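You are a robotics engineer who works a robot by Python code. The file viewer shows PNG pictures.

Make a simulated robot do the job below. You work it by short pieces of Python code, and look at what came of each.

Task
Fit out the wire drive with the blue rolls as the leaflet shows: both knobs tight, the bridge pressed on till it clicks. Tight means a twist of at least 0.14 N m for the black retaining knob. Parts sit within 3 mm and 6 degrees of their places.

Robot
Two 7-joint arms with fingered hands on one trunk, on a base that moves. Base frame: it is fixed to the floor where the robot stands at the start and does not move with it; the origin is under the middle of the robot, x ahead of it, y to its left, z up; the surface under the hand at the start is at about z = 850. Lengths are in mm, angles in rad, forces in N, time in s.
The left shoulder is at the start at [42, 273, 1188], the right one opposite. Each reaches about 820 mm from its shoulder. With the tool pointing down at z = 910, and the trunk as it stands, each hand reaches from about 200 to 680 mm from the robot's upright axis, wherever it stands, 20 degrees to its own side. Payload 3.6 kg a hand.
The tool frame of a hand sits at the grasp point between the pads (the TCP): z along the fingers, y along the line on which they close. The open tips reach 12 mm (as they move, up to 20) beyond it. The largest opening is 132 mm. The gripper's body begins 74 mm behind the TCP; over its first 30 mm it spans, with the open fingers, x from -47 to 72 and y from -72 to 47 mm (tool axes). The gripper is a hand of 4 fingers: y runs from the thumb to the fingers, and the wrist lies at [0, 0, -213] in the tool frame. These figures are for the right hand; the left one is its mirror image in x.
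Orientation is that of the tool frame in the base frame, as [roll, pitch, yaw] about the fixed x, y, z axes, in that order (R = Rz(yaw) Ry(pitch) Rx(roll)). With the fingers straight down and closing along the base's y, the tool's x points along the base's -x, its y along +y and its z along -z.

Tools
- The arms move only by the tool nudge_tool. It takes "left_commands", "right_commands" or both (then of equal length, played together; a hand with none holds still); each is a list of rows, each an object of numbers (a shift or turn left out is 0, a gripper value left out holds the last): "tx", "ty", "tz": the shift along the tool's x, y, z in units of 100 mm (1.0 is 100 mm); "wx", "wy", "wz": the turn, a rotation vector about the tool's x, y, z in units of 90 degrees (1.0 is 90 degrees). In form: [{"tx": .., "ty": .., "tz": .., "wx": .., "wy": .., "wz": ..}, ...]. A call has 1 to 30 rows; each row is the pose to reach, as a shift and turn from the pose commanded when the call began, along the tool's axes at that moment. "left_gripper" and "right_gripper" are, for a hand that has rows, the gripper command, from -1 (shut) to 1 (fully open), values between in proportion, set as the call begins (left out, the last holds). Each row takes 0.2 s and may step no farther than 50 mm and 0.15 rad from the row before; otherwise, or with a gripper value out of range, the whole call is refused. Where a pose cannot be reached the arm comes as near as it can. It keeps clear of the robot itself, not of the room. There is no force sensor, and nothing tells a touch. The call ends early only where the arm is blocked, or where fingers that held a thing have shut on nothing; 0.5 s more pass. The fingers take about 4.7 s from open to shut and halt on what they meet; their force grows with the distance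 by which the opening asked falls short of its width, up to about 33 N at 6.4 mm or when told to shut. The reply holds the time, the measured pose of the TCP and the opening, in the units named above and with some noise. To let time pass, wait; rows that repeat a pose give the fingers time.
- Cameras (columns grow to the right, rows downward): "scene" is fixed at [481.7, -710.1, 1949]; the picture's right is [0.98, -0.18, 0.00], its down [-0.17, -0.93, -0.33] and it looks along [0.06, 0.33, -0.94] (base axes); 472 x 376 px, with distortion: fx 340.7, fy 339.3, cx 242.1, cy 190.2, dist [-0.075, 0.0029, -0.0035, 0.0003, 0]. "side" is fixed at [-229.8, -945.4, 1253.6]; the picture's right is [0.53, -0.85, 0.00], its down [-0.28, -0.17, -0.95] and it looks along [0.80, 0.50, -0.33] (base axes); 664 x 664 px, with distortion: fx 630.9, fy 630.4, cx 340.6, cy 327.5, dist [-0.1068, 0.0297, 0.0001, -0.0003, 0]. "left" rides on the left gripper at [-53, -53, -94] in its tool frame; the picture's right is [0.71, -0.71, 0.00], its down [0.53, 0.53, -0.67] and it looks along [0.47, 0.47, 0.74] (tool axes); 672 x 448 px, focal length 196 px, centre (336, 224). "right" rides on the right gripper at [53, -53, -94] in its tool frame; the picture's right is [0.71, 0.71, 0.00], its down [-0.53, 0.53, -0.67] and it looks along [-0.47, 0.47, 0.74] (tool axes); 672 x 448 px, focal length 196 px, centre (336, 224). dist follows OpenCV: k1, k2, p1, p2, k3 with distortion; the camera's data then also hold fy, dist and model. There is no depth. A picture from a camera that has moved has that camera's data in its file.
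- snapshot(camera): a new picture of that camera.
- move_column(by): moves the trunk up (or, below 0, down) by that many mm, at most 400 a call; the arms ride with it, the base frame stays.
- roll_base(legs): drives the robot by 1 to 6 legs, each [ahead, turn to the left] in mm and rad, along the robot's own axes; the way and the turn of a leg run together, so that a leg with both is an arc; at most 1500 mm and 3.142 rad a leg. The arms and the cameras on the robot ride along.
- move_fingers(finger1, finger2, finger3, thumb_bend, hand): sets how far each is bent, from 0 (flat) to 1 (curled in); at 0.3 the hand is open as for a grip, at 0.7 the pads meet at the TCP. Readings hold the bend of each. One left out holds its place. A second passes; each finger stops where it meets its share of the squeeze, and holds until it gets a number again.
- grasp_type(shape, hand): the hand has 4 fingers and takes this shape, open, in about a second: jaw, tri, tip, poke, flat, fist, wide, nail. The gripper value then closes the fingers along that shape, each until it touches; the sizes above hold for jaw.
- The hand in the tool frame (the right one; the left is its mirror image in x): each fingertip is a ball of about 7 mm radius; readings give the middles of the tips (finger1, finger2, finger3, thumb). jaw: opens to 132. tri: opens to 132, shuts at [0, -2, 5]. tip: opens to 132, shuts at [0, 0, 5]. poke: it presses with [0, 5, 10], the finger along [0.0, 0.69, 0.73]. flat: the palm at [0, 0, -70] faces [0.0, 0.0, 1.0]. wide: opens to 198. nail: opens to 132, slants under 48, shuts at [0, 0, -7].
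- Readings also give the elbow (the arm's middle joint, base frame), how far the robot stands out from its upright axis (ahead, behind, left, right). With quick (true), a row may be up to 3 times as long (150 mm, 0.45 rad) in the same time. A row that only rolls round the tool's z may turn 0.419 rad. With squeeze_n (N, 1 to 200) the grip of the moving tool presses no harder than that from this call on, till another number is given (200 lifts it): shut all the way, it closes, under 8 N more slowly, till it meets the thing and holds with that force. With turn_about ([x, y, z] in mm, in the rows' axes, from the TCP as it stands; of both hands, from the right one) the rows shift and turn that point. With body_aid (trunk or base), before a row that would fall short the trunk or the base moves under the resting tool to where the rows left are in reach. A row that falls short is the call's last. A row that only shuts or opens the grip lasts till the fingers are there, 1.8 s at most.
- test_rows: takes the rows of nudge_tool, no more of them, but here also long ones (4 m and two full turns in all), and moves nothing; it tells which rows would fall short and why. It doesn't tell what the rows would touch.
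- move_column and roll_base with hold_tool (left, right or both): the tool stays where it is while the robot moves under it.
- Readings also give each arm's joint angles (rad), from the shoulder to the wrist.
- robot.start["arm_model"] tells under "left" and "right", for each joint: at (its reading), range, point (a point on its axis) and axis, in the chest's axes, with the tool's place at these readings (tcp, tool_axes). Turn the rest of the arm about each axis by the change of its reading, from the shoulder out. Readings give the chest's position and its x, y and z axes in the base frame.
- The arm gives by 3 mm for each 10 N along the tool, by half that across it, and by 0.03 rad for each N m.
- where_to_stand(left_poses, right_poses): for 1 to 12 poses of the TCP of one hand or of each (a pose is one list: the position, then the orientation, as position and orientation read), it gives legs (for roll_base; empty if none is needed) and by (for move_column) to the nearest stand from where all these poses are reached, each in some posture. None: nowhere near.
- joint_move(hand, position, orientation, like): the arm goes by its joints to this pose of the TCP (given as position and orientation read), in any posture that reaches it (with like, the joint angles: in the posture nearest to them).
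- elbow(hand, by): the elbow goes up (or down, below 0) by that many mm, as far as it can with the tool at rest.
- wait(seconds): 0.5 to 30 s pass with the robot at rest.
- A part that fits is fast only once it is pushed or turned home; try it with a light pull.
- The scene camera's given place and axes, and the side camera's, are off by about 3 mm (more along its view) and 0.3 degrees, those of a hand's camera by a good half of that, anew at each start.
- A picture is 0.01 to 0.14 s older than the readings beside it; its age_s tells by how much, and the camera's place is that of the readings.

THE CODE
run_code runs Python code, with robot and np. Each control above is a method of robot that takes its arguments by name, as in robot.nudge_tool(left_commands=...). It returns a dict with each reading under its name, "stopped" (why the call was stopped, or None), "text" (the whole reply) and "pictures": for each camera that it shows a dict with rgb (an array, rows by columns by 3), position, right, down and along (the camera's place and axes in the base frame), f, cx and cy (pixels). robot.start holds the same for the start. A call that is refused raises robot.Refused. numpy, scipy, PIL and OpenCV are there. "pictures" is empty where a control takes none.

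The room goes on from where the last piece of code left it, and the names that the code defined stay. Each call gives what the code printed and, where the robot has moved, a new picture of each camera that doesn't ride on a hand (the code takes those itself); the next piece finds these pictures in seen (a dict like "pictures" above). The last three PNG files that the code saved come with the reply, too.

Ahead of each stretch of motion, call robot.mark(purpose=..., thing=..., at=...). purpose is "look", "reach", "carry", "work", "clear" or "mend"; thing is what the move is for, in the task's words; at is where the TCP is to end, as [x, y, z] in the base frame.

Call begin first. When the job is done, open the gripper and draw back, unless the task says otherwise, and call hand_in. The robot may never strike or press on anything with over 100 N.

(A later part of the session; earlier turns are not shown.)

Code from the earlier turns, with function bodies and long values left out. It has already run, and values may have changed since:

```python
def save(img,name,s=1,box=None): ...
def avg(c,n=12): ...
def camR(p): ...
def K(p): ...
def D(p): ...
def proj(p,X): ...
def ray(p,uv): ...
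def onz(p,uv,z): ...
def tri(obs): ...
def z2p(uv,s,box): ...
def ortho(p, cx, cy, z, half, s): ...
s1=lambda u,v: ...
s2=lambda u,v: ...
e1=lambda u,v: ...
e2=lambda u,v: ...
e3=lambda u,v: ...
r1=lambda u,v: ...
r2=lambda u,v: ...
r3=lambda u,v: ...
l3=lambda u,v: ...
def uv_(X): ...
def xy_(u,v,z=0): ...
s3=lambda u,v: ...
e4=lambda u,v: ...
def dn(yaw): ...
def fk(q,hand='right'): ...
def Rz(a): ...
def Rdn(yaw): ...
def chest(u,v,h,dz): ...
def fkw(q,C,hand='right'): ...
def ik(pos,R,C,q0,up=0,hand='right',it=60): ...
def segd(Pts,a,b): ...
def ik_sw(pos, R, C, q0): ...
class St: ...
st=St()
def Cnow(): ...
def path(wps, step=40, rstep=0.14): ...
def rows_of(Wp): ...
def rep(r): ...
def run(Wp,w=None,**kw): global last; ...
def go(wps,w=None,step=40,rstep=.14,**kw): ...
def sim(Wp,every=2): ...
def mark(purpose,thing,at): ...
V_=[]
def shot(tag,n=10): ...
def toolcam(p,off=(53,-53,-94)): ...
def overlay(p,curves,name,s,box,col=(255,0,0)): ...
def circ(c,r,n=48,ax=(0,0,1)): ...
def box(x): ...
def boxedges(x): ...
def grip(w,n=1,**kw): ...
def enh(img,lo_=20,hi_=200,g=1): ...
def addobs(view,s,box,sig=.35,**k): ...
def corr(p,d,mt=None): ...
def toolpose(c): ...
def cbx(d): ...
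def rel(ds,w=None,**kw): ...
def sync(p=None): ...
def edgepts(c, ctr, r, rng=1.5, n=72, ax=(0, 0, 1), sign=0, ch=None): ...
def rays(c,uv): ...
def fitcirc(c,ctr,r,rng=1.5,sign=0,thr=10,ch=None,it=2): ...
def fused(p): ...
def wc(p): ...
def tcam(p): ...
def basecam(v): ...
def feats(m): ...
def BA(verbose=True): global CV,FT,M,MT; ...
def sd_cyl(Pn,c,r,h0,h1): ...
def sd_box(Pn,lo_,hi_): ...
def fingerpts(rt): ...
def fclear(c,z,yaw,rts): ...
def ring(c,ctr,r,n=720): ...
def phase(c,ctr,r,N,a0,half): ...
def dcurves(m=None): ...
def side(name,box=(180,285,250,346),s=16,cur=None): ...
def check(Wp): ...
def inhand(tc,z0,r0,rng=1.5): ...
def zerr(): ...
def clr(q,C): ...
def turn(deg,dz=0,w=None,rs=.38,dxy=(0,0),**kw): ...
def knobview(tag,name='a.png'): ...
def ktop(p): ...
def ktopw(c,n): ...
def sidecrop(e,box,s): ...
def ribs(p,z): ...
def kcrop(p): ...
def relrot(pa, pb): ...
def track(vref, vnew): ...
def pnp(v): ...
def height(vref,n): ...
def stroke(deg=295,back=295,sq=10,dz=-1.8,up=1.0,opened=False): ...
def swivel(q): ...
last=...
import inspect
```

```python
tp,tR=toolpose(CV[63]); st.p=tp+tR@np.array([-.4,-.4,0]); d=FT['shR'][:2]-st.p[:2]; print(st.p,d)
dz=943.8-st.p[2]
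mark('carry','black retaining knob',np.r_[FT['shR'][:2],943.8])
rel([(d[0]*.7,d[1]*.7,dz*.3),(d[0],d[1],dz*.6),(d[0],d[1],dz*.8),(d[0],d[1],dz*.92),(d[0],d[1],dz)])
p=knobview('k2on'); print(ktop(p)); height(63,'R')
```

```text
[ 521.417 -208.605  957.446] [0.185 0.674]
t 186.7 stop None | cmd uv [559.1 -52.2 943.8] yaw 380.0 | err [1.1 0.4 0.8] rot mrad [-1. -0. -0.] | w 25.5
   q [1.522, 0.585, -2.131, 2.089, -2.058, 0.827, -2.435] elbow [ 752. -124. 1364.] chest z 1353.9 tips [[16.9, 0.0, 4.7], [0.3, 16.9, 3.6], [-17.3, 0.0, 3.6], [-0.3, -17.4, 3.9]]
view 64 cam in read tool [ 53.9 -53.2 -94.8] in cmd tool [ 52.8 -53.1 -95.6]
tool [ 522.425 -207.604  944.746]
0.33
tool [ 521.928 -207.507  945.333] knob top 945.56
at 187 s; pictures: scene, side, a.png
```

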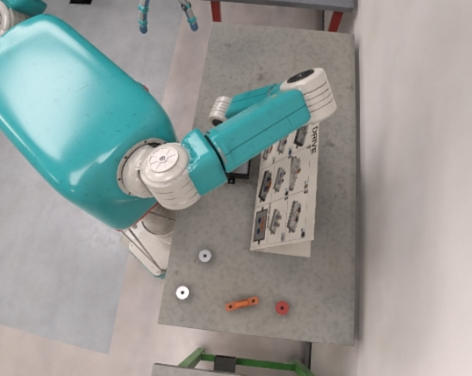

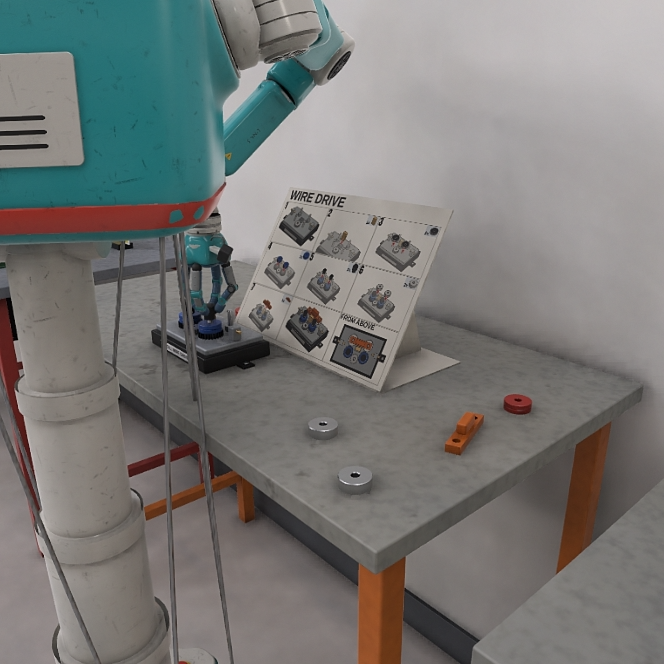

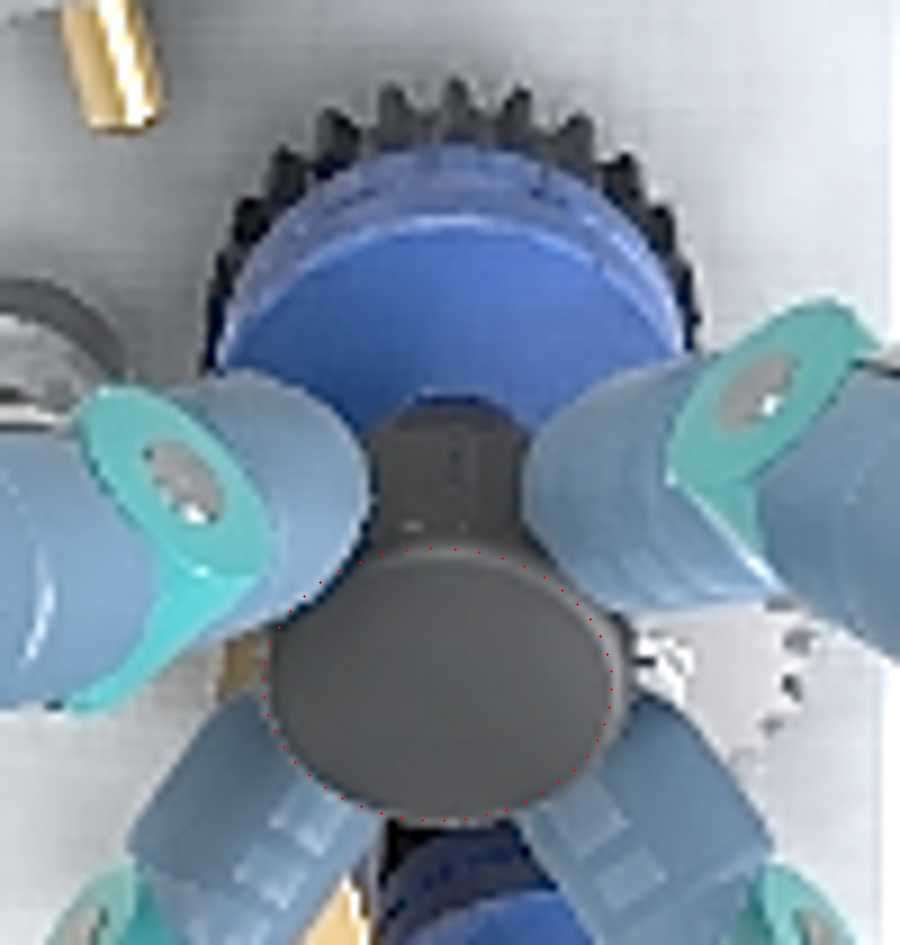

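```python
mark('work','black retaining knob',np.r_[FT['shR'][:2],939])
turn(-300,-1.5,rs=.3)
p=knobview('k2s1'); print(ktop(p),ktopw(wc(p),'R'),clr(np.array(last['right_joint angles']),Cnow()))
```

```text
t 191.2 stop None | cmd uv [559.1 -52.2 942.3] yaw 80.0 | err [-0.1  0.1  0.4] rot mrad [-3.  4. -1.] | w 24.7
   q [0.579, 0.63, -1.112, 2.077, -2.346, 1.676, 2.178] elbow [ 734. -288. 1147.] chest z 1357.8 tips [[16.9, 0.0, 4.7], [0.3, 16.9, 3.6], [-17.3, 0.0, 3.6], [-0.3, -17.4, 3.9]]
view 65 cam in read tool [ 52.9 -53.  -94.1] in cmd tool [ 52.4 -53.2 -94.5]
tool [ 521.404 -207.575  942.511]
-0.44 943.39 {'fore': 82, 'wrist': 191, 'elb': 32, 'hand': 103, 'cam': 115}
at 191 s; pictures: scene, side, a.png
```

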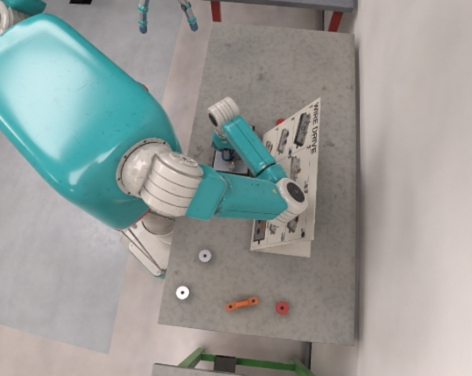

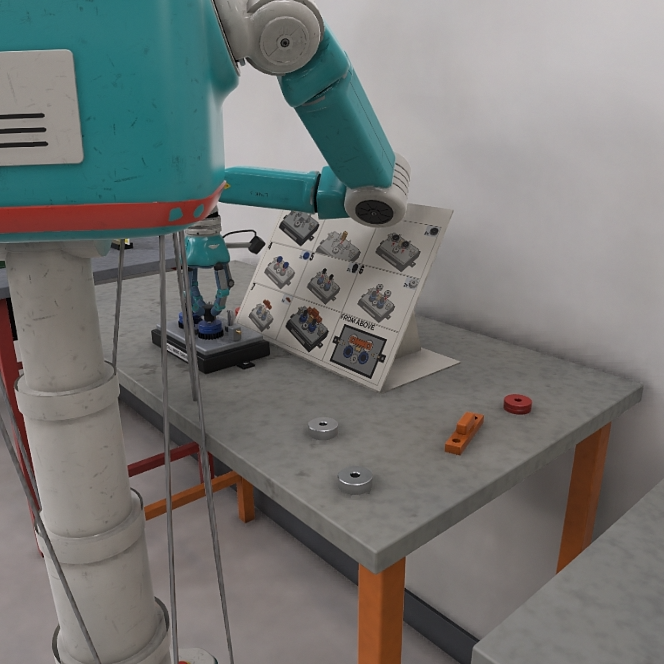

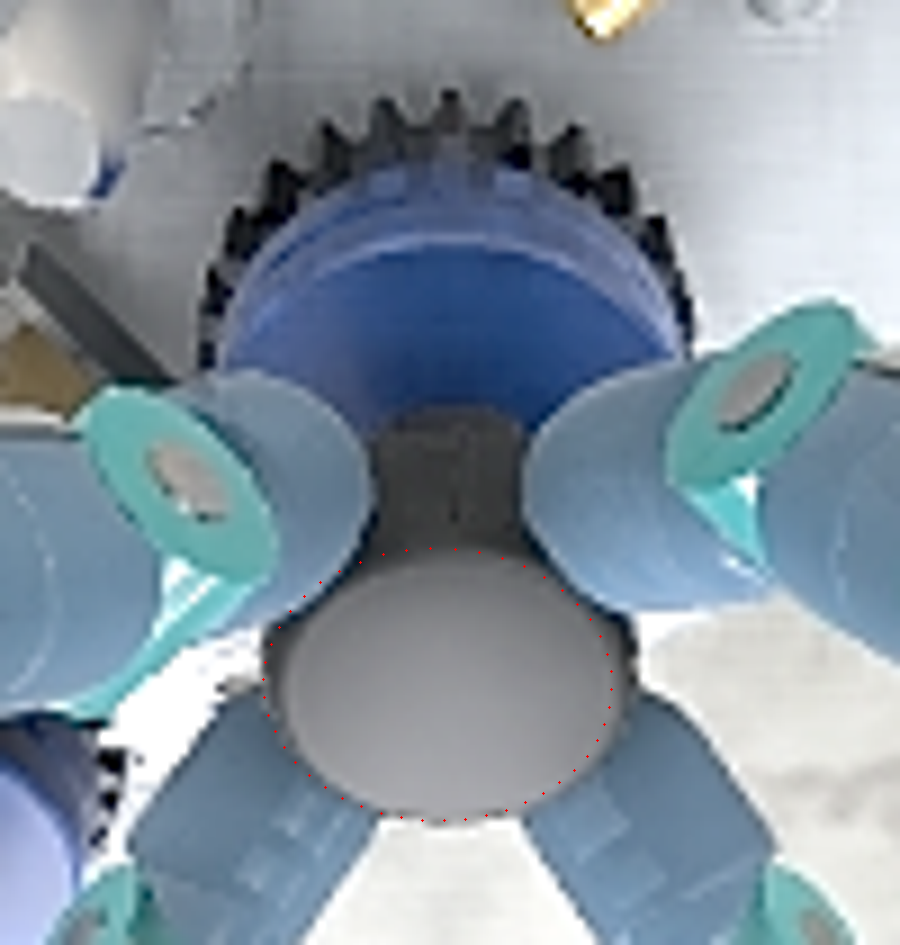

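```python
pa,pb=stroke(deg=295,back=295,up=1.0,dz=-1.8)
print(toolpose(wc(pa))[0],toolpose(wc(pb))[0],ktopw(wc(pa),'R'),ktopw(wc(pb),'R'))
```

```text
t 192.5 stop None | cmd uv [559.1 -52.2 942.3] yaw 80.0 | err [0.2 0.1 0.7] rot mrad [-5.  2.  3.] | w 33.6
   q [0.581, 0.63, -1.112, 2.077, -2.346, 1.674, 2.175] elbow [ 734. -285. 1149.] chest z 1357.9 tips [[23.2, 0.3, 5.2], [-0.4, 21.6, 5.2], [-20.7, -0.5, 5.2], [-0.1, -23.0, 5.0]]
t 196.2 stop None | cmd uv [559.1 -52.2 943.3] yaw 375.0 | err [-0.9  1.3  0. ] rot mrad [2. 3. 2.] | w 32.2
   q [1.497, 0.592, -2.11, 2.08, -2.058, 0.843, -2.367] elbow [ 753. -130. 1359.] chest z 1357.4 tips [[23.2, 0.3, 5.2], [0.1, 22.5, 5.0], [-22.8, 0.5, 5.6], [-0.1, -23.0, 5.0]]
t 197.4 stop None | cmd uv [559.1 -52.2 943.3] yaw 375.0 | err [ 0.6  0.4 -0.4] rot mrad [-0.  4. -4.] | w 24.2
   q [1.496, 0.592, -2.11, 2.079, -2.059, 0.845, -2.363] elbow [ 753. -130. 1359.] chest z 1356.9 tips [[16.5, -0.4, 5.0], [0.0, 16.2, 3.8], [-16.3, -0.8, 3.6], [0.0, -17.5, 5.1]]
view 66 cam in read tool [ 54.2 -52.5 -94.5] in cmd tool [ 53.4 -52.  -94.3]
t 201.5 stop None | cmd uv [559.1 -52.2 941.5] yaw 80.0 | err [-0.3  1.   0.5] rot mrad [-2.  6.  0.] | w 23.9
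   q [0.569, 0.628, -1.1, 2.079, -2.351, 1.677, 2.169] elbow [ 732. -287. 1143.] chest z 1356.4 tips [[16.5, -0.4, 5.0], [1.1, 17.2, 3.6], [-16.3, -0.8, 3.6], [0.3, -16.8, 4.6]]
view 67 cam in read tool [ 54.  -53.5 -94.1] in cmd tool [ 52.8 -53.6 -94.5]
1.3 0.32 {'fore': 81, 'wrist': 190, 'elb': 31, 'hand': 102, 'cam': 115}
[ 521.665 -207.204  942.949] [ 521.344 -207.216  941.883] 942.34 942.39
at 201 s; pictures: scene, side, a.png
```

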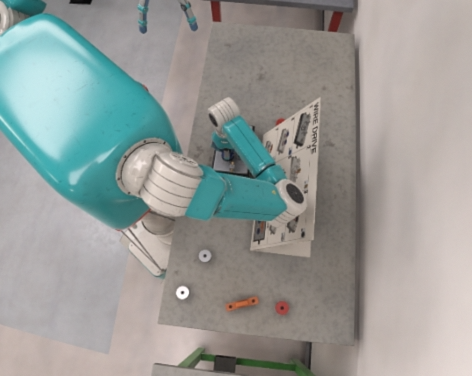

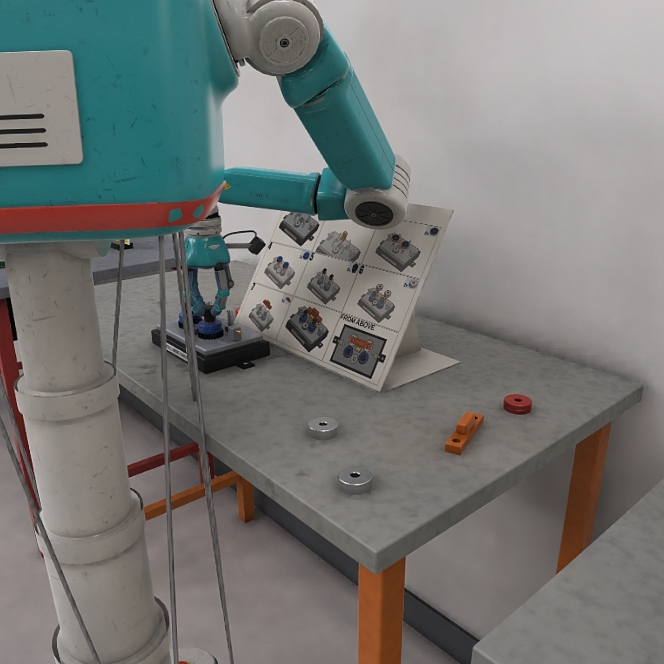

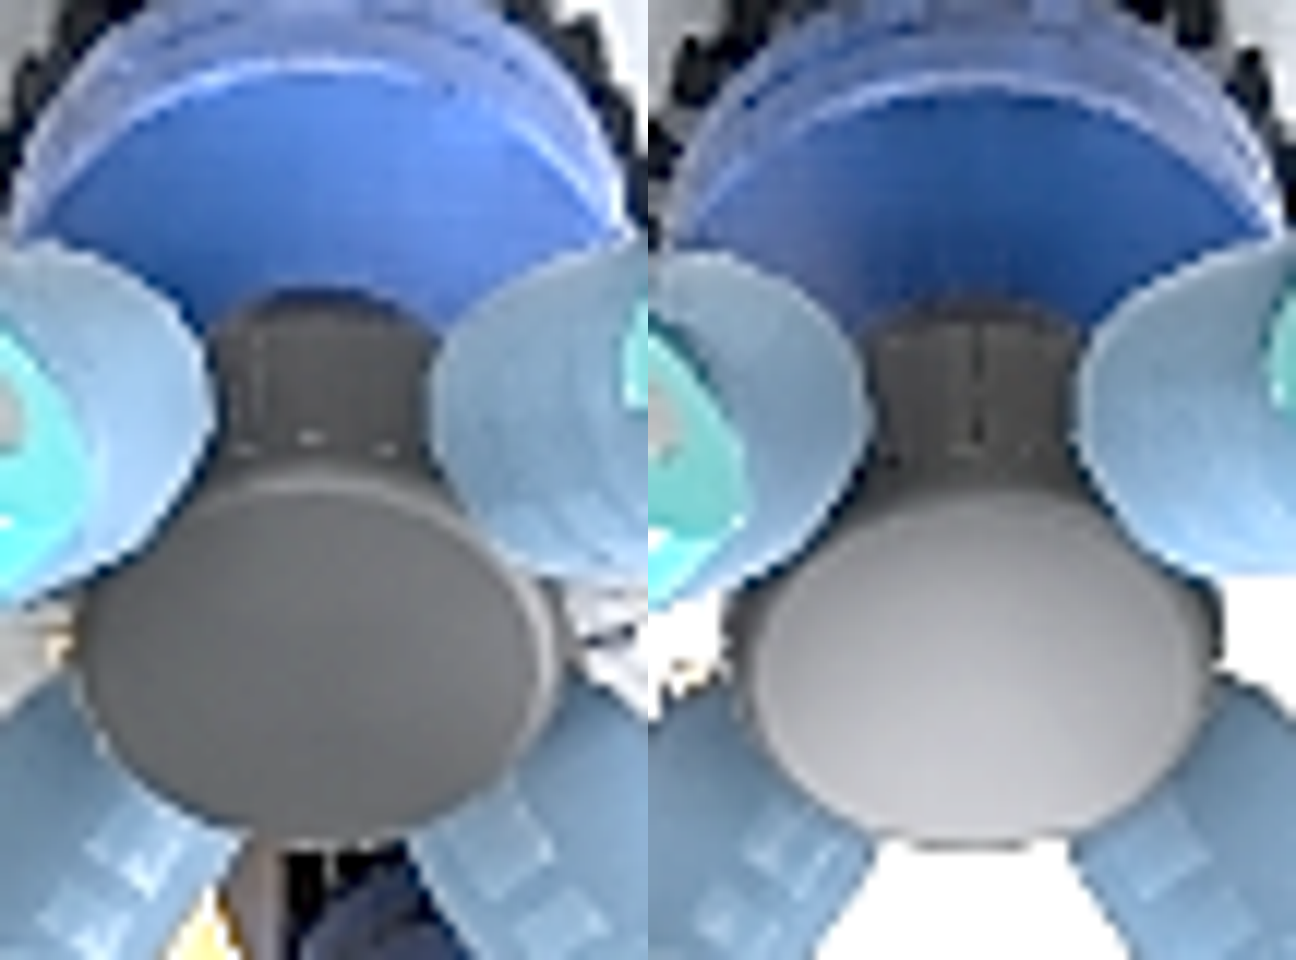

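```python
pa,pb=stroke(deg=290,back=295,up=1.0,dz=-1.9)
print(toolpose(wc(pa))[0],toolpose(wc(pb))[0],ktopw(wc(pa),'R'),ktopw(wc(pb),'R'))
```

```text
t 202.8 stop None | cmd uv [559.1 -52.2 941.5] yaw 80.0 | err [-0.1  0.4  0.2] rot mrad [-3. -3. -3.] | w 32.9
   q [0.569, 0.628, -1.103, 2.082, -2.36, 1.682, 2.175] elbow [ 732. -287. 1143.] chest z 1356.7 tips [[21.2, 0.0, 4.1], [0.1, 22.5, 5.7], [-21.7, 0.5, 5.5], [-0.2, -22.1, 5.5]]
t 206.4 stop None | cmd uv [559.1 -52.2 942.5] yaw 375.0 | err [-0.9  1.   0.3] rot mrad [-2. -2.  1.] | w 33.2
   q [1.504, 0.583, -2.122, 2.079, -2.059, 0.838, -2.356] elbow [ 751. -124. 1360.] chest z 1357.0 tips [[23.0, -0.6, 5.2], [-0.7, 23.1, 5.1], [-22.6, -0.7, 5.3], [0.4, -23.0, 5.1]]
t 207.7 stop None | cmd uv [559.1 -52.2 942.5] yaw 375.0 | err [-0.9  0.9  0. ] rot mrad [-4.  0. -3.] | w 24.0
   q [1.503, 0.583, -2.121, 2.079, -2.058, 0.838, -2.356] elbow [ 751. -126. 1362.] chest z 1357.0 tips [[16.7, -0.1, 5.5], [-0.2, 17.0, 3.9], [-17.5, -0.6, 5.1], [0.7, -16.9, 4.4]]
view 68 cam in read tool [ 52.8 -54.5 -94.9] in cmd tool [ 53.5 -52.8 -95.1]
t 212.2 stop None | cmd uv [559.1 -52.2 940.6] yaw 85.0 | err [ 1.1 -0.5  0.9] rot mrad [-5. -0. -5.] | w 24.8
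   q [0.592, 0.635, -1.129, 2.077, -2.342, 1.663, 2.108] elbow [ 736. -281. 1150.] chest z 1356.9 tips [[16.7, -0.1, 5.5], [-0.2, 17.0, 3.9], [-16.3, 0.0, 3.4], [0.2, -17.5, 4.1]]
view 69 cam in read tool [ 52.7 -52.8 -93.1] in cmd tool [ 52.9 -53.6 -94.3]
1.3 -0.26 {'fore': 80, 'wrist': 190, 'elb': 31, 'hand': 101, 'cam': 110}
[ 521.13  -207.451  942.749] [ 522.492 -208.104  940.813] 941.6 940.27
at 212 s; pictures: scene, side, a.png
```

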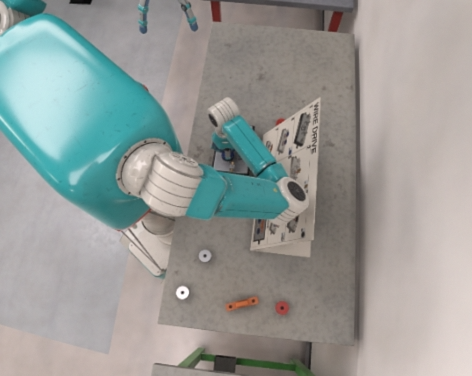

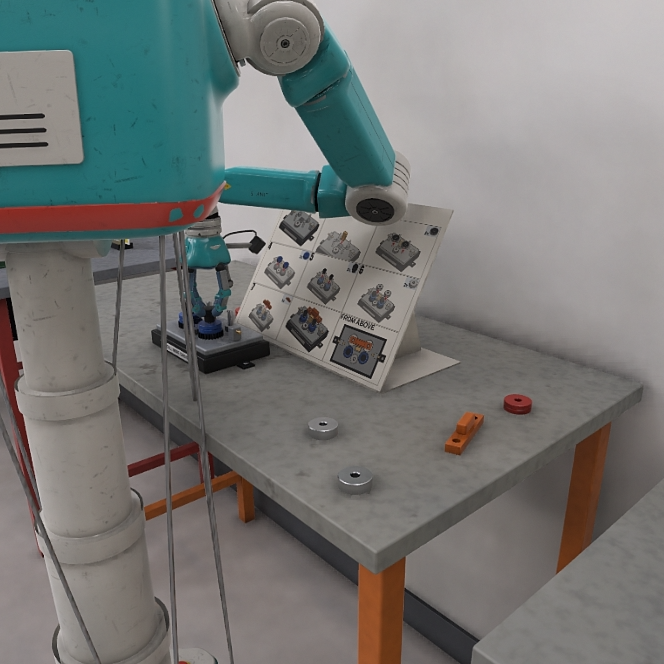

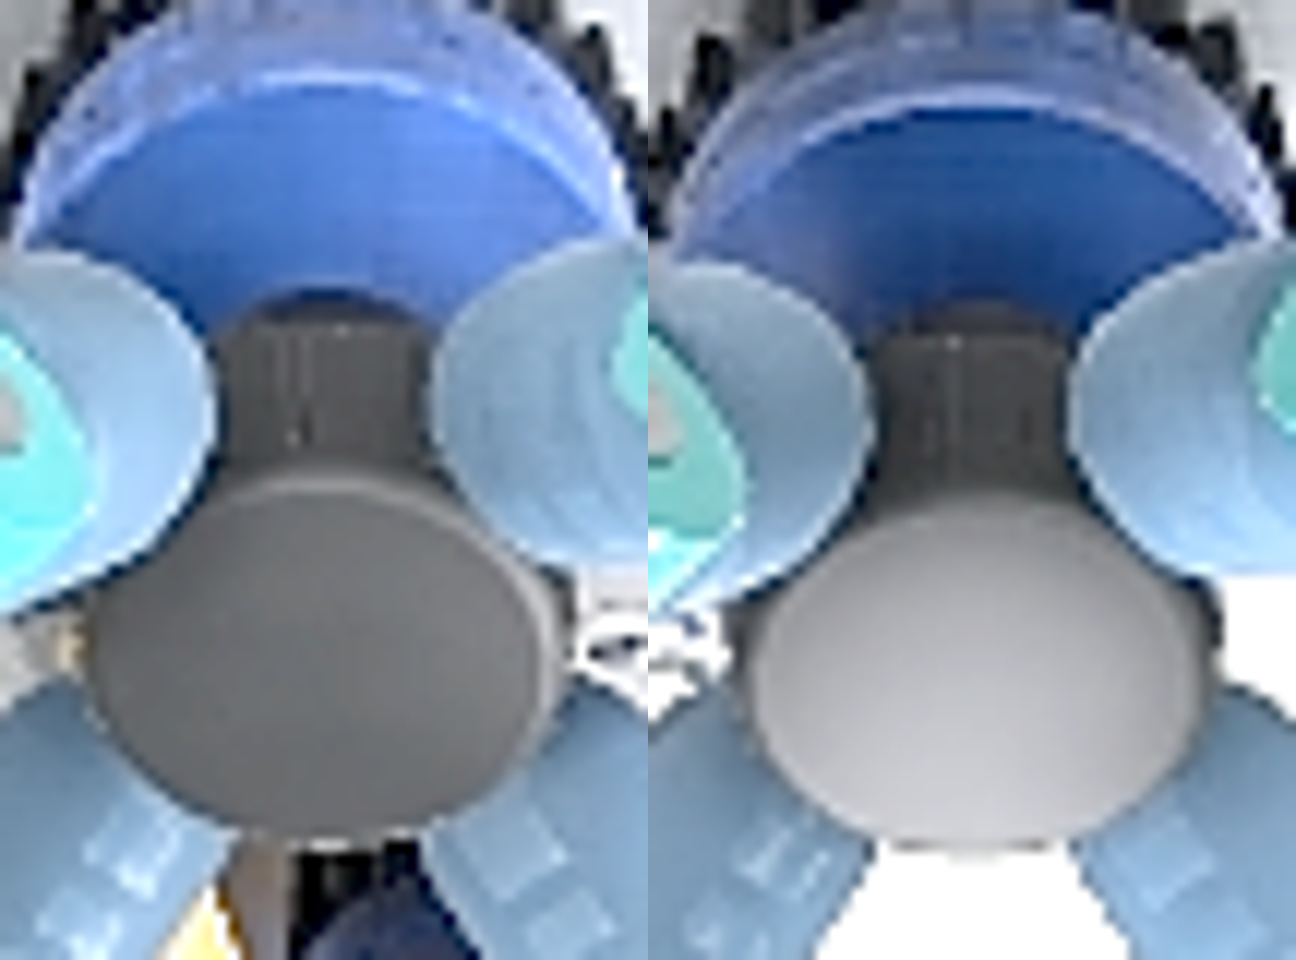

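```python
pa,pb=stroke(deg=290,back=290,up=1.0,dz=-1.9)
print(toolpose(wc(pa))[0],toolpose(wc(pb))[0],ktopw(wc(pa),'R'),ktopw(wc(pb),'R'))
```

```text
t 213.4 stop None | cmd uv [559.1 -52.2 940.6] yaw 85.0 | err [0.5 1.  0.6] rot mrad [-4. -2.  0.] | w 33.1
   q [0.595, 0.637, -1.129, 2.077, -2.342, 1.663, 2.105] elbow [ 734. -278. 1151.] chest z 1356.9 tips [[22.1, 0.0, 4.9], [-0.5, 21.9, 4.7], [-21.9, -0.2, 5.2], [0.3, -21.6, 4.7]]
t 217.1 stop None | cmd uv [559.1 -52.2 941.6] yaw 375.0 | err [0.2 1.7 0.6] rot mrad [ 2. -2.  5.] | w 31.6
   q [1.503, 0.585, -2.121, 2.079, -2.066, 0.836, -2.36] elbow [ 752. -128. 1360.] chest z 1356.2 tips [[22.3, -0.1, 4.5], [-0.2, 23.0, 6.4], [-23.0, -0.2, 5.0], [-0.3, -23.0, 4.4]]
t 218.1 stop None | cmd uv [559.1 -52.2 941.6] yaw 375.0 | err [-1.   1.  -1.5] rot mrad [2. 0. 3.] | w 23.4
   q [1.499, 0.585, -2.121, 2.079, -2.07, 0.838, -2.354] elbow [ 751. -128. 1358.] chest z 1356.2 tips [[17.1, -0.3, 5.2], [-0.2, 16.1, 4.6], [-17.1, -0.2, 3.8], [0.1, -17.2, 4.5]]
view 70 cam in read tool [ 52.5 -53.8 -96. ] in cmd tool [ 53.1 -52.8 -94.4]
t 222.3 stop None | cmd uv [559.1 -52.2 939.7] yaw 85.0 | err [-0.3 -0.4 -0.3] rot mrad [ 1.  5. -5.] | w 24.1
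   q [0.583, 0.635, -1.122, 2.073, -2.346, 1.656, 2.098] elbow [ 733. -281. 1150.] chest z 1357.2 tips [[16.8, -0.6, 4.3], [-0.2, 17.2, 5.6], [-17.1, -0.2, 3.8], [0.1, -17.2, 4.5]]
view 71 cam in read tool [ 52.9 -53.1 -94.4] in cmd tool [ 53.6 -53.1 -93.7]
1.3 0.07 {'fore': 80, 'wrist': 188, 'elb': 31, 'hand': 100, 'cam': 109}
[ 521.042 -207.082  940.839] [ 521.19  -208.104  939.352] 940.02 939.47
at 222 s; pictures: scene, side, a.png
```

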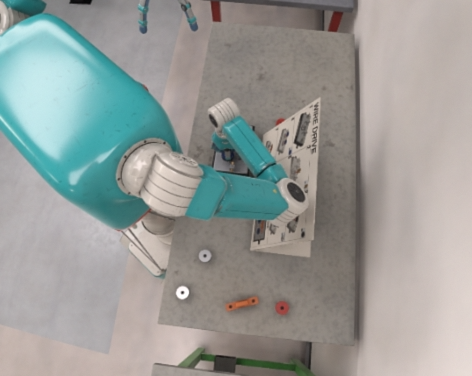

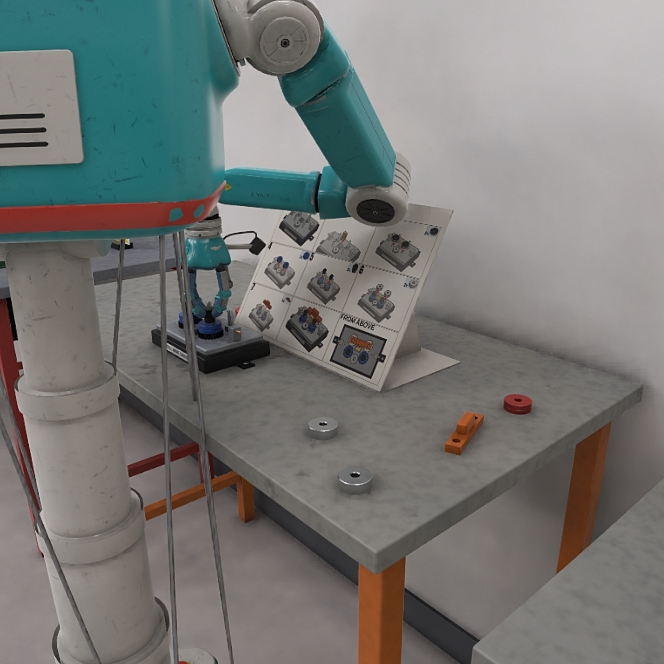

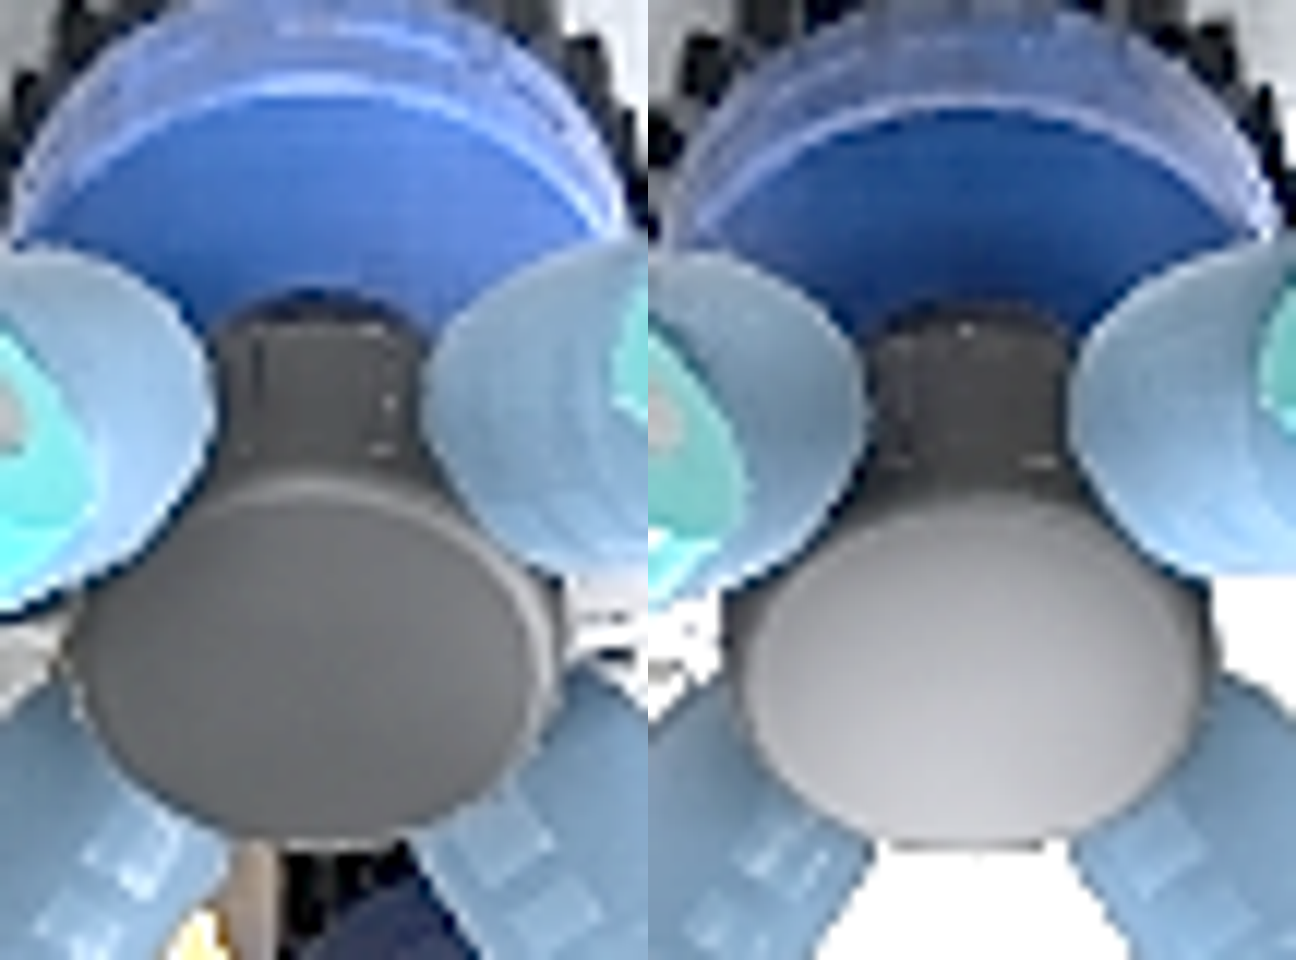

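```python
grip(33); pc=shot('kc',20); print(relrot(pb,pc))
turn(295,.6); grip(18,squeeze_n=10); pa=shot('ka',20)
print(toolpose(wc(pa))[0],ktopw(wc(pa),'R'))
height(63,'R')
save(np.hstack([kcrop(V_[70]),kcrop(pa)]),'a.png')
```

```text
t 223.6 stop None | cmd uv [559.1 -52.2 939.7] yaw 85.0 | err [0.8 0.5 0.8] rot mrad [0. 6. 2.] | w 32.2
   q [0.585, 0.637, -1.124, 2.077, -2.346, 1.658, 2.094] elbow [ 736. -283. 1150.] chest z 1357.2 tips [[22.3, 0.2, 5.0], [-0.2, 22.2, 4.6], [-22.9, 0.4, 5.0], [-0.3, -22.3, 4.3]]
view 72 cam in read tool [ 54.4 -52.1 -95. ] in cmd tool [ 53.7 -53.5 -95.5]
('shift', array([0.25, 0.05, 0.69]), 'rot mrad', array([ 0.3, -0.9,  3.3]), 231, np.float64(0.13))
t 227.2 stop None | cmd uv [559.1 -52.2 940.3] yaw 380.0 | err [0.3 0.4 0.9] rot mrad [ 2. -0.  5.] | w 32.5
   q [1.511, 0.576, -2.136, 2.077, -2.072, 0.822, -2.435] elbow [ 749. -124. 1361.] chest z 1357.4 tips [[22.3, 0.2, 5.0], [-0.1, 23.4, 5.1], [-22.9, 0.4, 5.0], [-0.3, -22.8, 5.2]]
t 228.1 stop None | cmd uv [559.1 -52.2 940.3] yaw 380.0 | err [ 0.3 -0.8  0.2] rot mrad [-1. -0.  1.] | w 24.8
   q [1.508, 0.576, -2.136, 2.075, -2.072, 0.824, -2.431] elbow [ 752. -124. 1361.] chest z 1357.3 tips [[17.7, 0.0, 4.1], [0.1, 17.4, 4.2], [-15.6, 0.1, 5.0], [0.0, -17.2, 4.7]]
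view 73 cam in read tool [ 53.3 -52.4 -95.4] in cmd tool [ 53.3 -53.1 -95.6]
[ 521.729 -208.24   940.977] 938.44
tool [ 522.051 -207.601  941.68 ] knob top 939.93
at 228 s; pictures: scene, side, a.png
```

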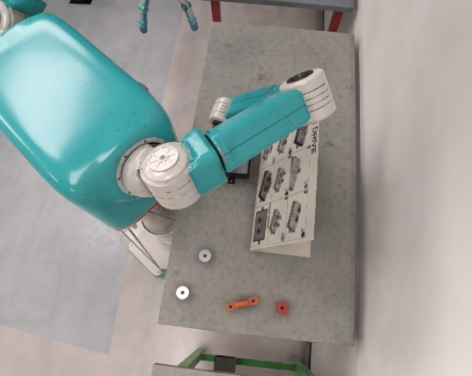

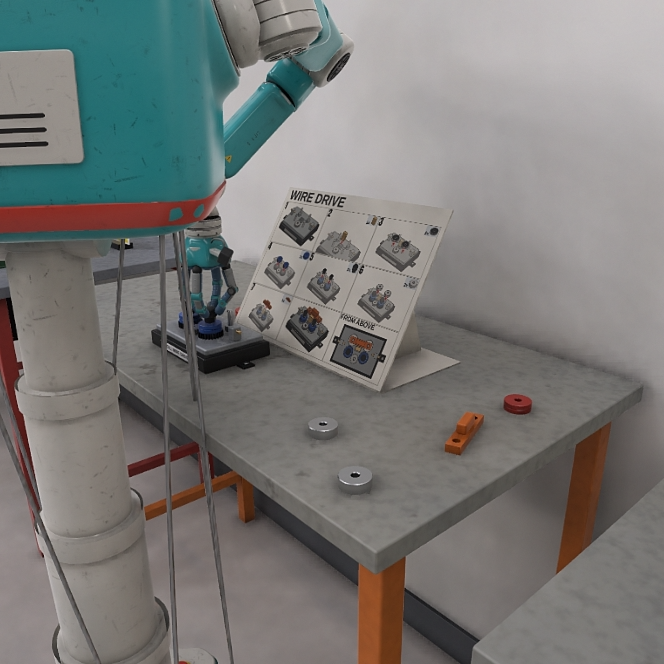

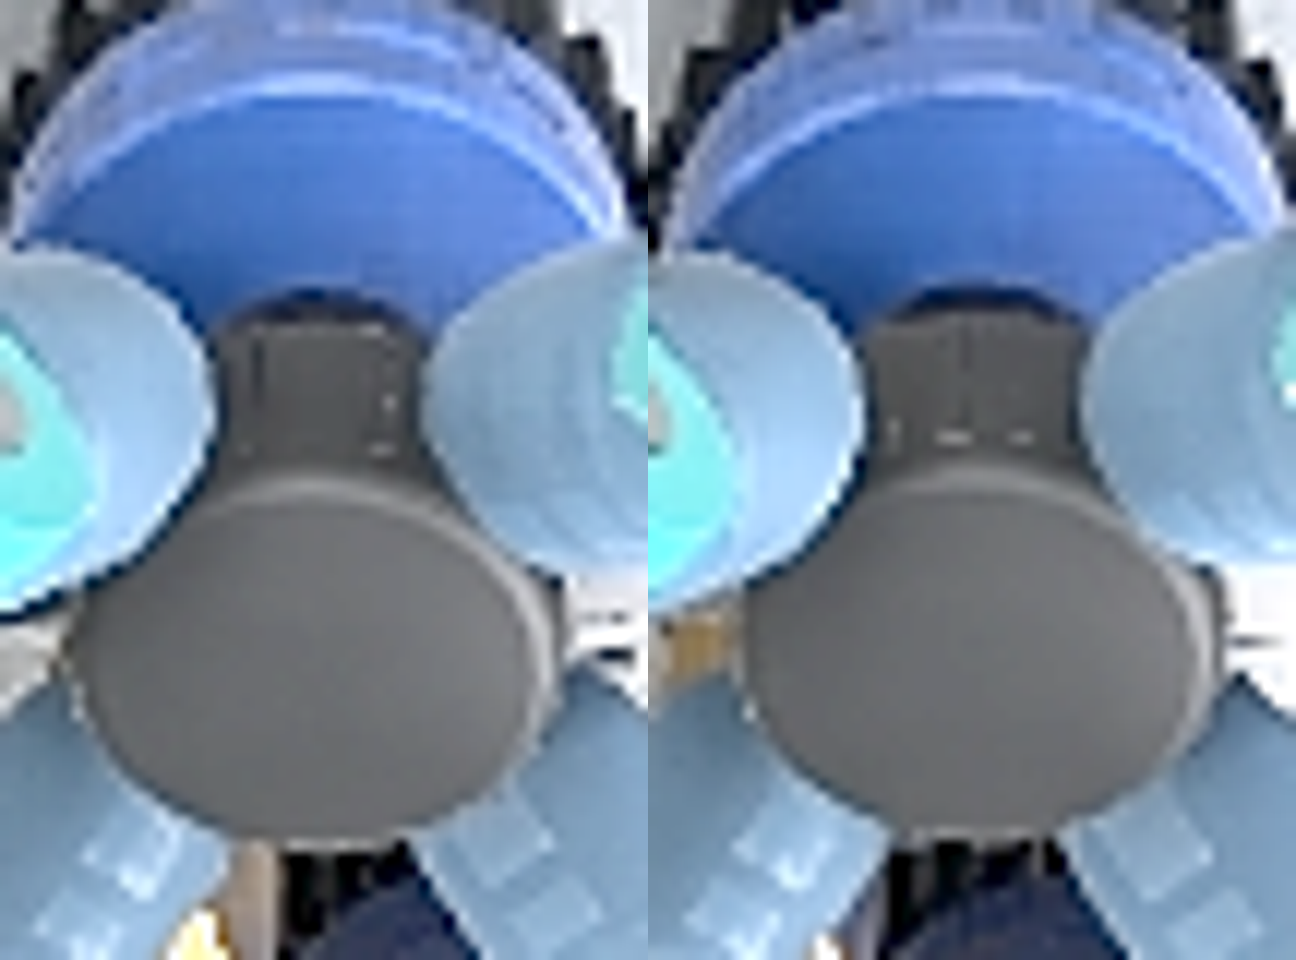

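```python
turn(-200,-1.2,rs=.3); pb=shot('kb',20)
print(toolpose(wc(pb))[0],ktopw(wc(pb),'R'),ktop(pa),ktop(pb))
save(np.hstack([kcrop(pa),kcrop(pb)]),'a.png')
```

```text
t 231.3 stop None | cmd uv [559.1 -52.2 939.1] yaw 180.0 | err [-0.4 -1.4  1.7] rot mrad [-2.  1. -6.] | w 23.8
   q [0.899, 0.723, -1.466, 2.082, -2.196, 1.398, 0.667] elbow [ 773. -233. 1220.] chest z 1355.3 tips [[17.0, -0.2, 3.8], [-0.3, 16.4, 4.8], [-15.6, 0.1, 5.0], [0.0, -17.2, 4.7]]
view 74 cam in read tool [ 53.7 -54.9 -93.8] in cmd tool [ 53.7 -53.3 -95.4]
[ 521.35  -208.513  940.518] 940.06 2.3 1.12
at 231 s; pictures: scene, side, a.png
```

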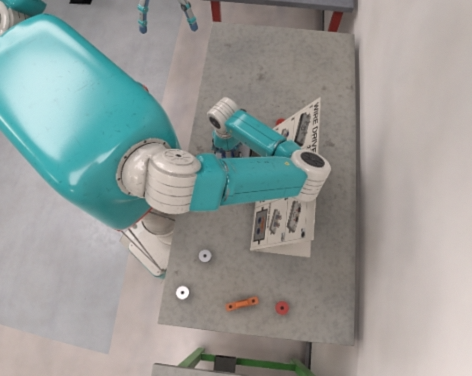

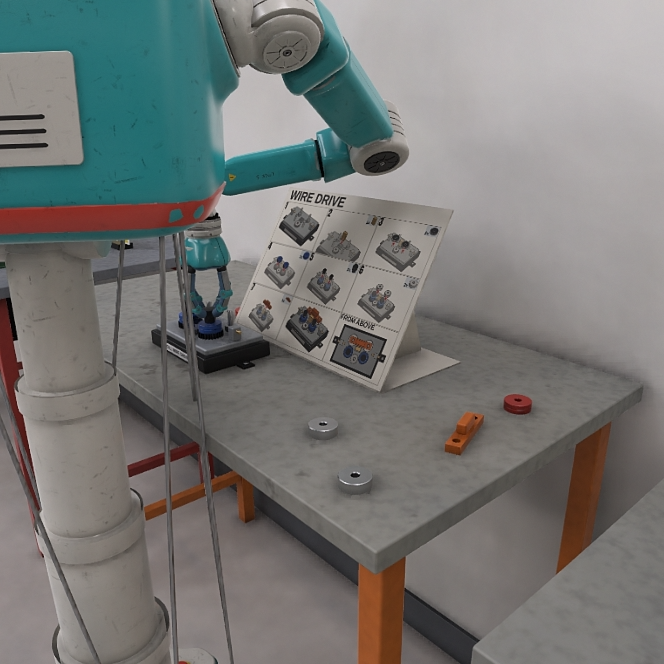

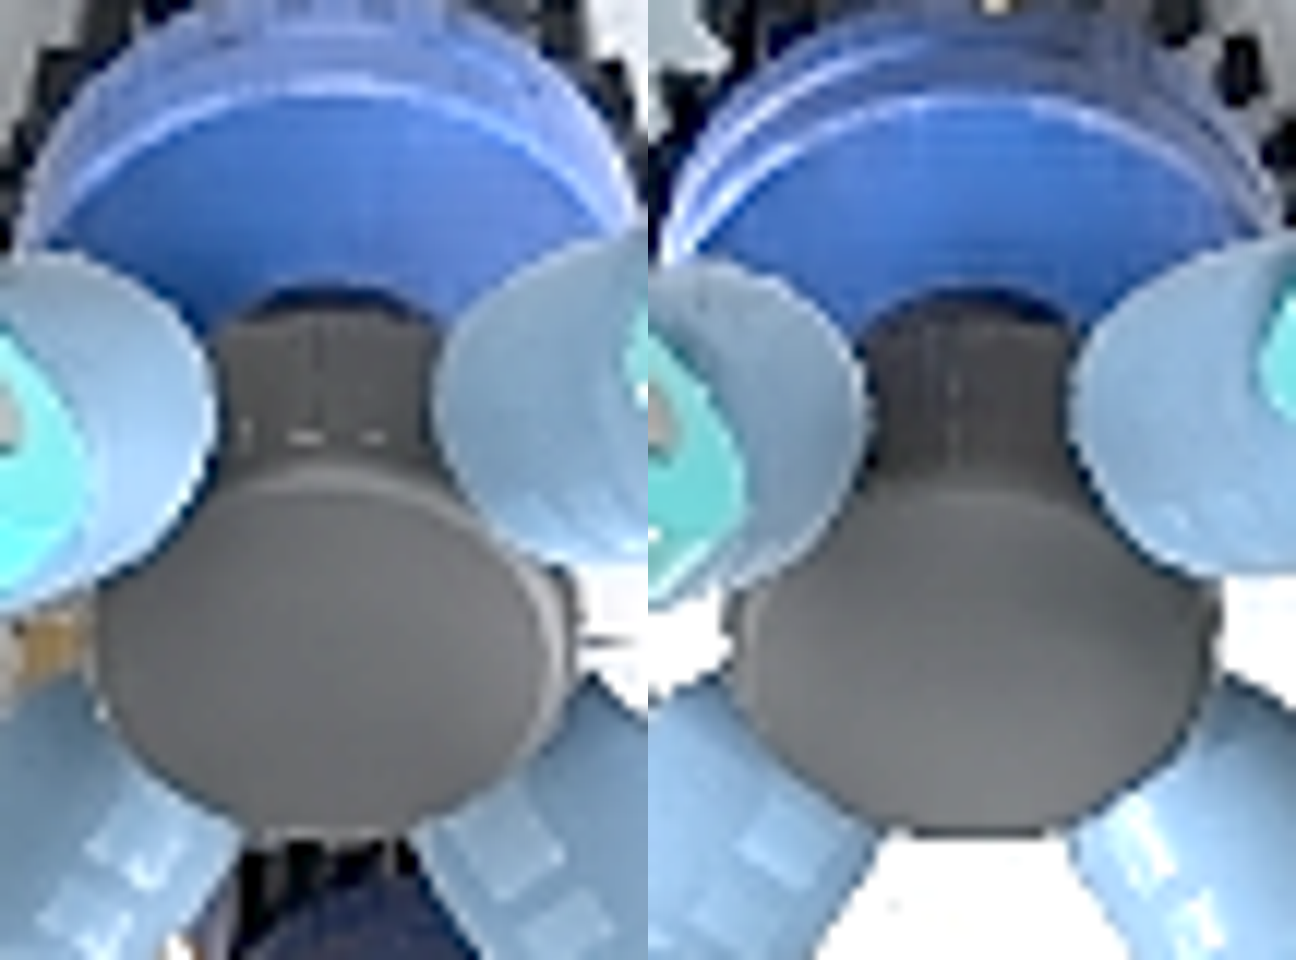

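```python
turn(-92,-.4,rs=.25); pc=shot('kc',20)
print(toolpose(wc(pc))[0],ktopw(wc(pc),'R'),ktop(pc),clr(np.array(last['right_joint angles']),Cnow()))
save(np.hstack([kcrop(pb),kcrop(pc)]),'a.png')
```

```text
t 233.4 stop None | cmd uv [559.1 -52.2 938.7] yaw 88.0 | err [-0.8  0.  -0.3] rot mrad [-2. -3.  5.] | w 24.1
   q [0.599, 0.639, -1.14, 2.075, -2.344, 1.651, 2.051] elbow [ 735. -281. 1149.] chest z 1355.9 tips [[17.0, -0.2, 3.8], [-0.3, 16.4, 4.8], [-16.1, -0.4, 3.9], [0.0, -17.2, 4.7]]
view 75 cam in read tool [ 53.9 -54.1 -95.3] in cmd tool [ 53.4 -53.3 -95.2]
[ 521.146 -208.165  938.848] 938.15 0.82 {'fore': 80, 'wrist': 190, 'elb': 31, 'hand': 100, 'cam': 107}
at 233 s; pictures: scene, side, a.png
```

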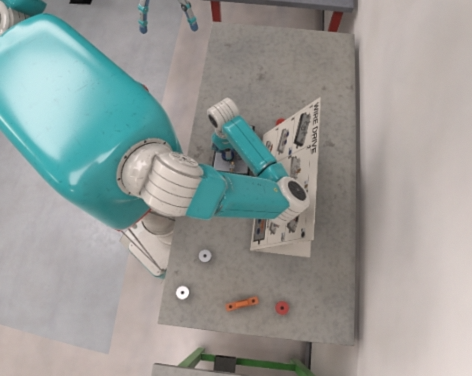

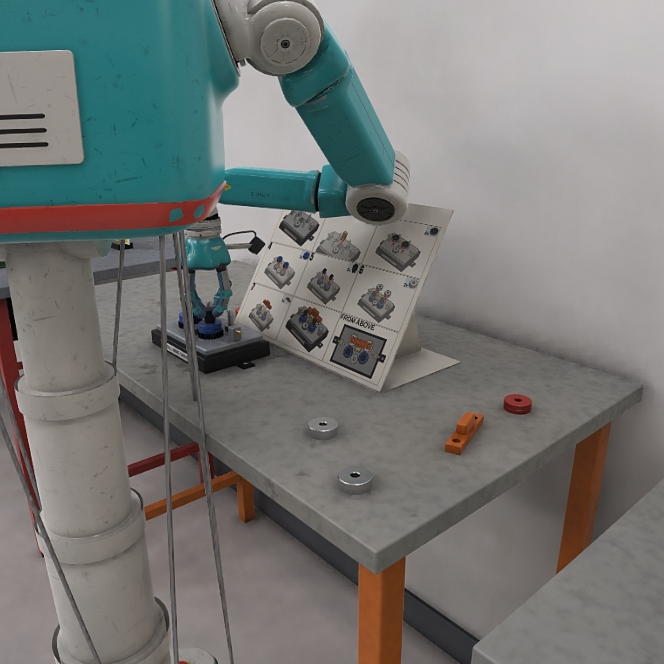

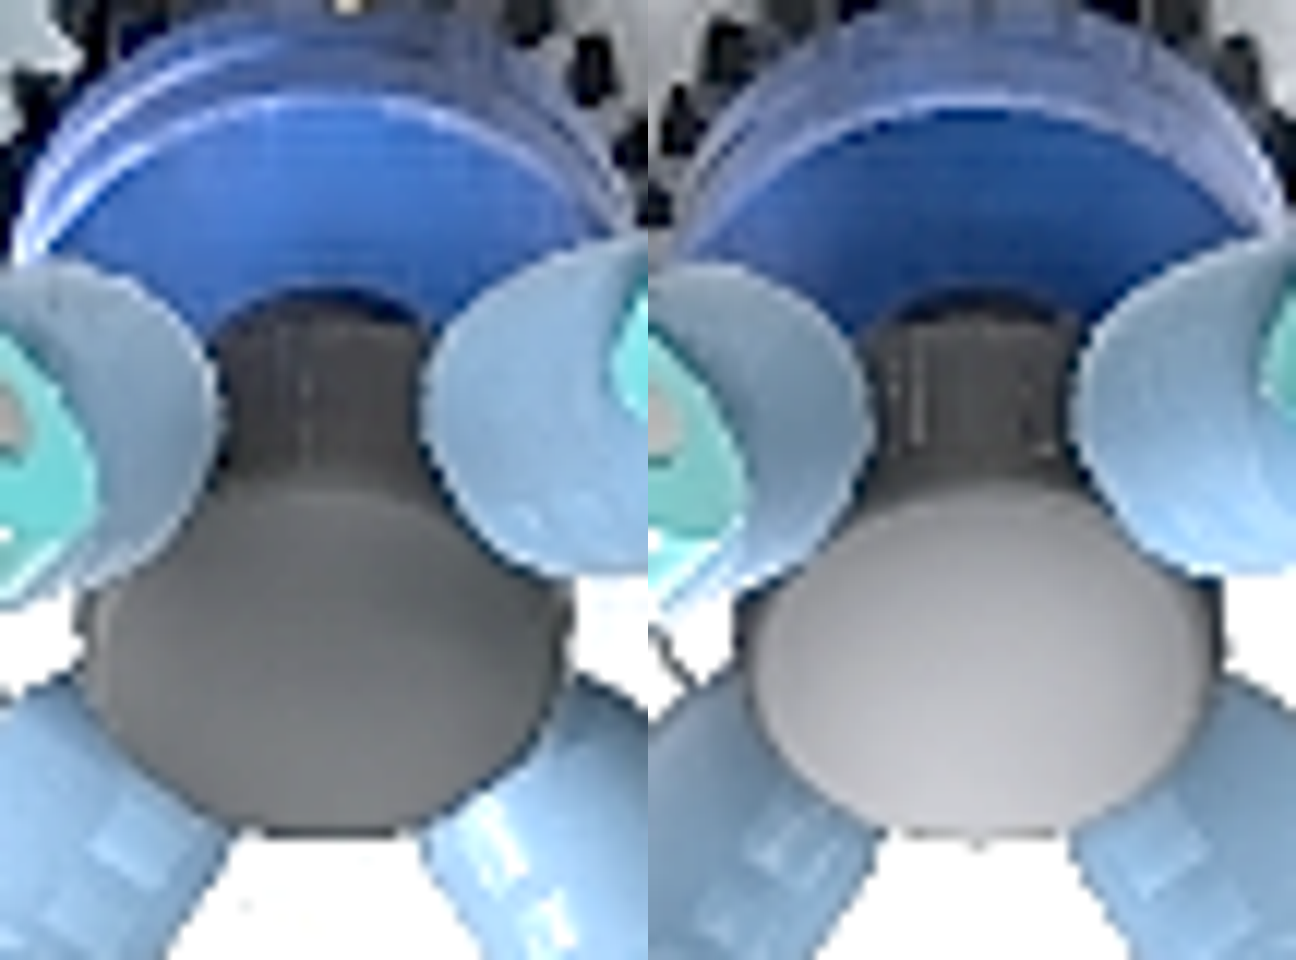

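```python
grip(17,squeeze_n=15); p1=shot('t1',20)
turn(-20,0,rs=.12); p2=shot('t2',20); print(clr(np.array(last['right_joint angles']),Cnow()))
grip(33); p3=shot('t3',20); print(relrot(p2,p3))
save(np.hstack([kcrop(p1),kcrop(p2)]),'a.png')
```

```text
t 234.0 stop None | cmd uv [559.1 -52.2 938.7] yaw 88.0 | err [-0.9  0.  -0.5] rot mrad [-0. -2.  8.] | w 24.3
   q [0.599, 0.639, -1.141, 2.075, -2.344, 1.649, 2.049] elbow [ 735. -281. 1149.] chest z 1355.9 tips [[17.0, -0.2, 3.8], [-0.6, 15.7, 3.7], [-16.1, -0.4, 3.9], [0.2, -14.9, 3.8]]
view 76 cam in read tool [ 52.7 -54.3 -96.4] in cmd tool [ 52.3 -53.7 -96. ]
t 235.5 stop None | cmd uv [559.1 -52.2 938.7] yaw 68.0 | err [-0.7 -0.2 -0.4] rot mrad [ 1.  5. 17.] | w 24.2
   q [0.527, 0.606, -1.063, 2.073, -2.386, 1.705, 2.325] elbow [ 721. -291. 1136.] chest z 1355.9 tips [[17.0, -0.2, 3.8], [-0.6, 15.7, 3.7], [-16.1, -0.4, 3.9], [0.2, -14.9, 3.8]]
view 77 cam in read tool [ 52.4 -53.6 -95.7] in cmd tool [ 51.8 -54.4 -95.1]
{'fore': 82, 'wrist': 188, 'elb': 31, 'hand': 100, 'cam': 122}
t 236.8 stop None | cmd uv [559.1 -52.2 938.7] yaw 68.0 | err [ 0.8 -0.9  1.2] rot mrad [-1.  2.  1.] | w 32.8
   q [0.524, 0.606, -1.058, 2.073, -2.388, 1.707, 2.339] elbow [ 722. -290. 1137.] chest z 1355.9 tips [[22.2, 0.5, 5.4], [0.0, 22.1, 5.5], [-21.4, 0.6, 5.5], [0.1, -22.3, 5.5]]
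view 78 cam in read tool [ 53.  -52.6 -94.4] in cmd tool [ 53.3 -53.9 -95.6]
('shift', array([ 0.51, -0.69, -0.33]), 'rot mrad', array([ -1. ,   0.2, -17.7]), 396, np.float64(0.19))
at 237 s; pictures: scene, side, a.png
```

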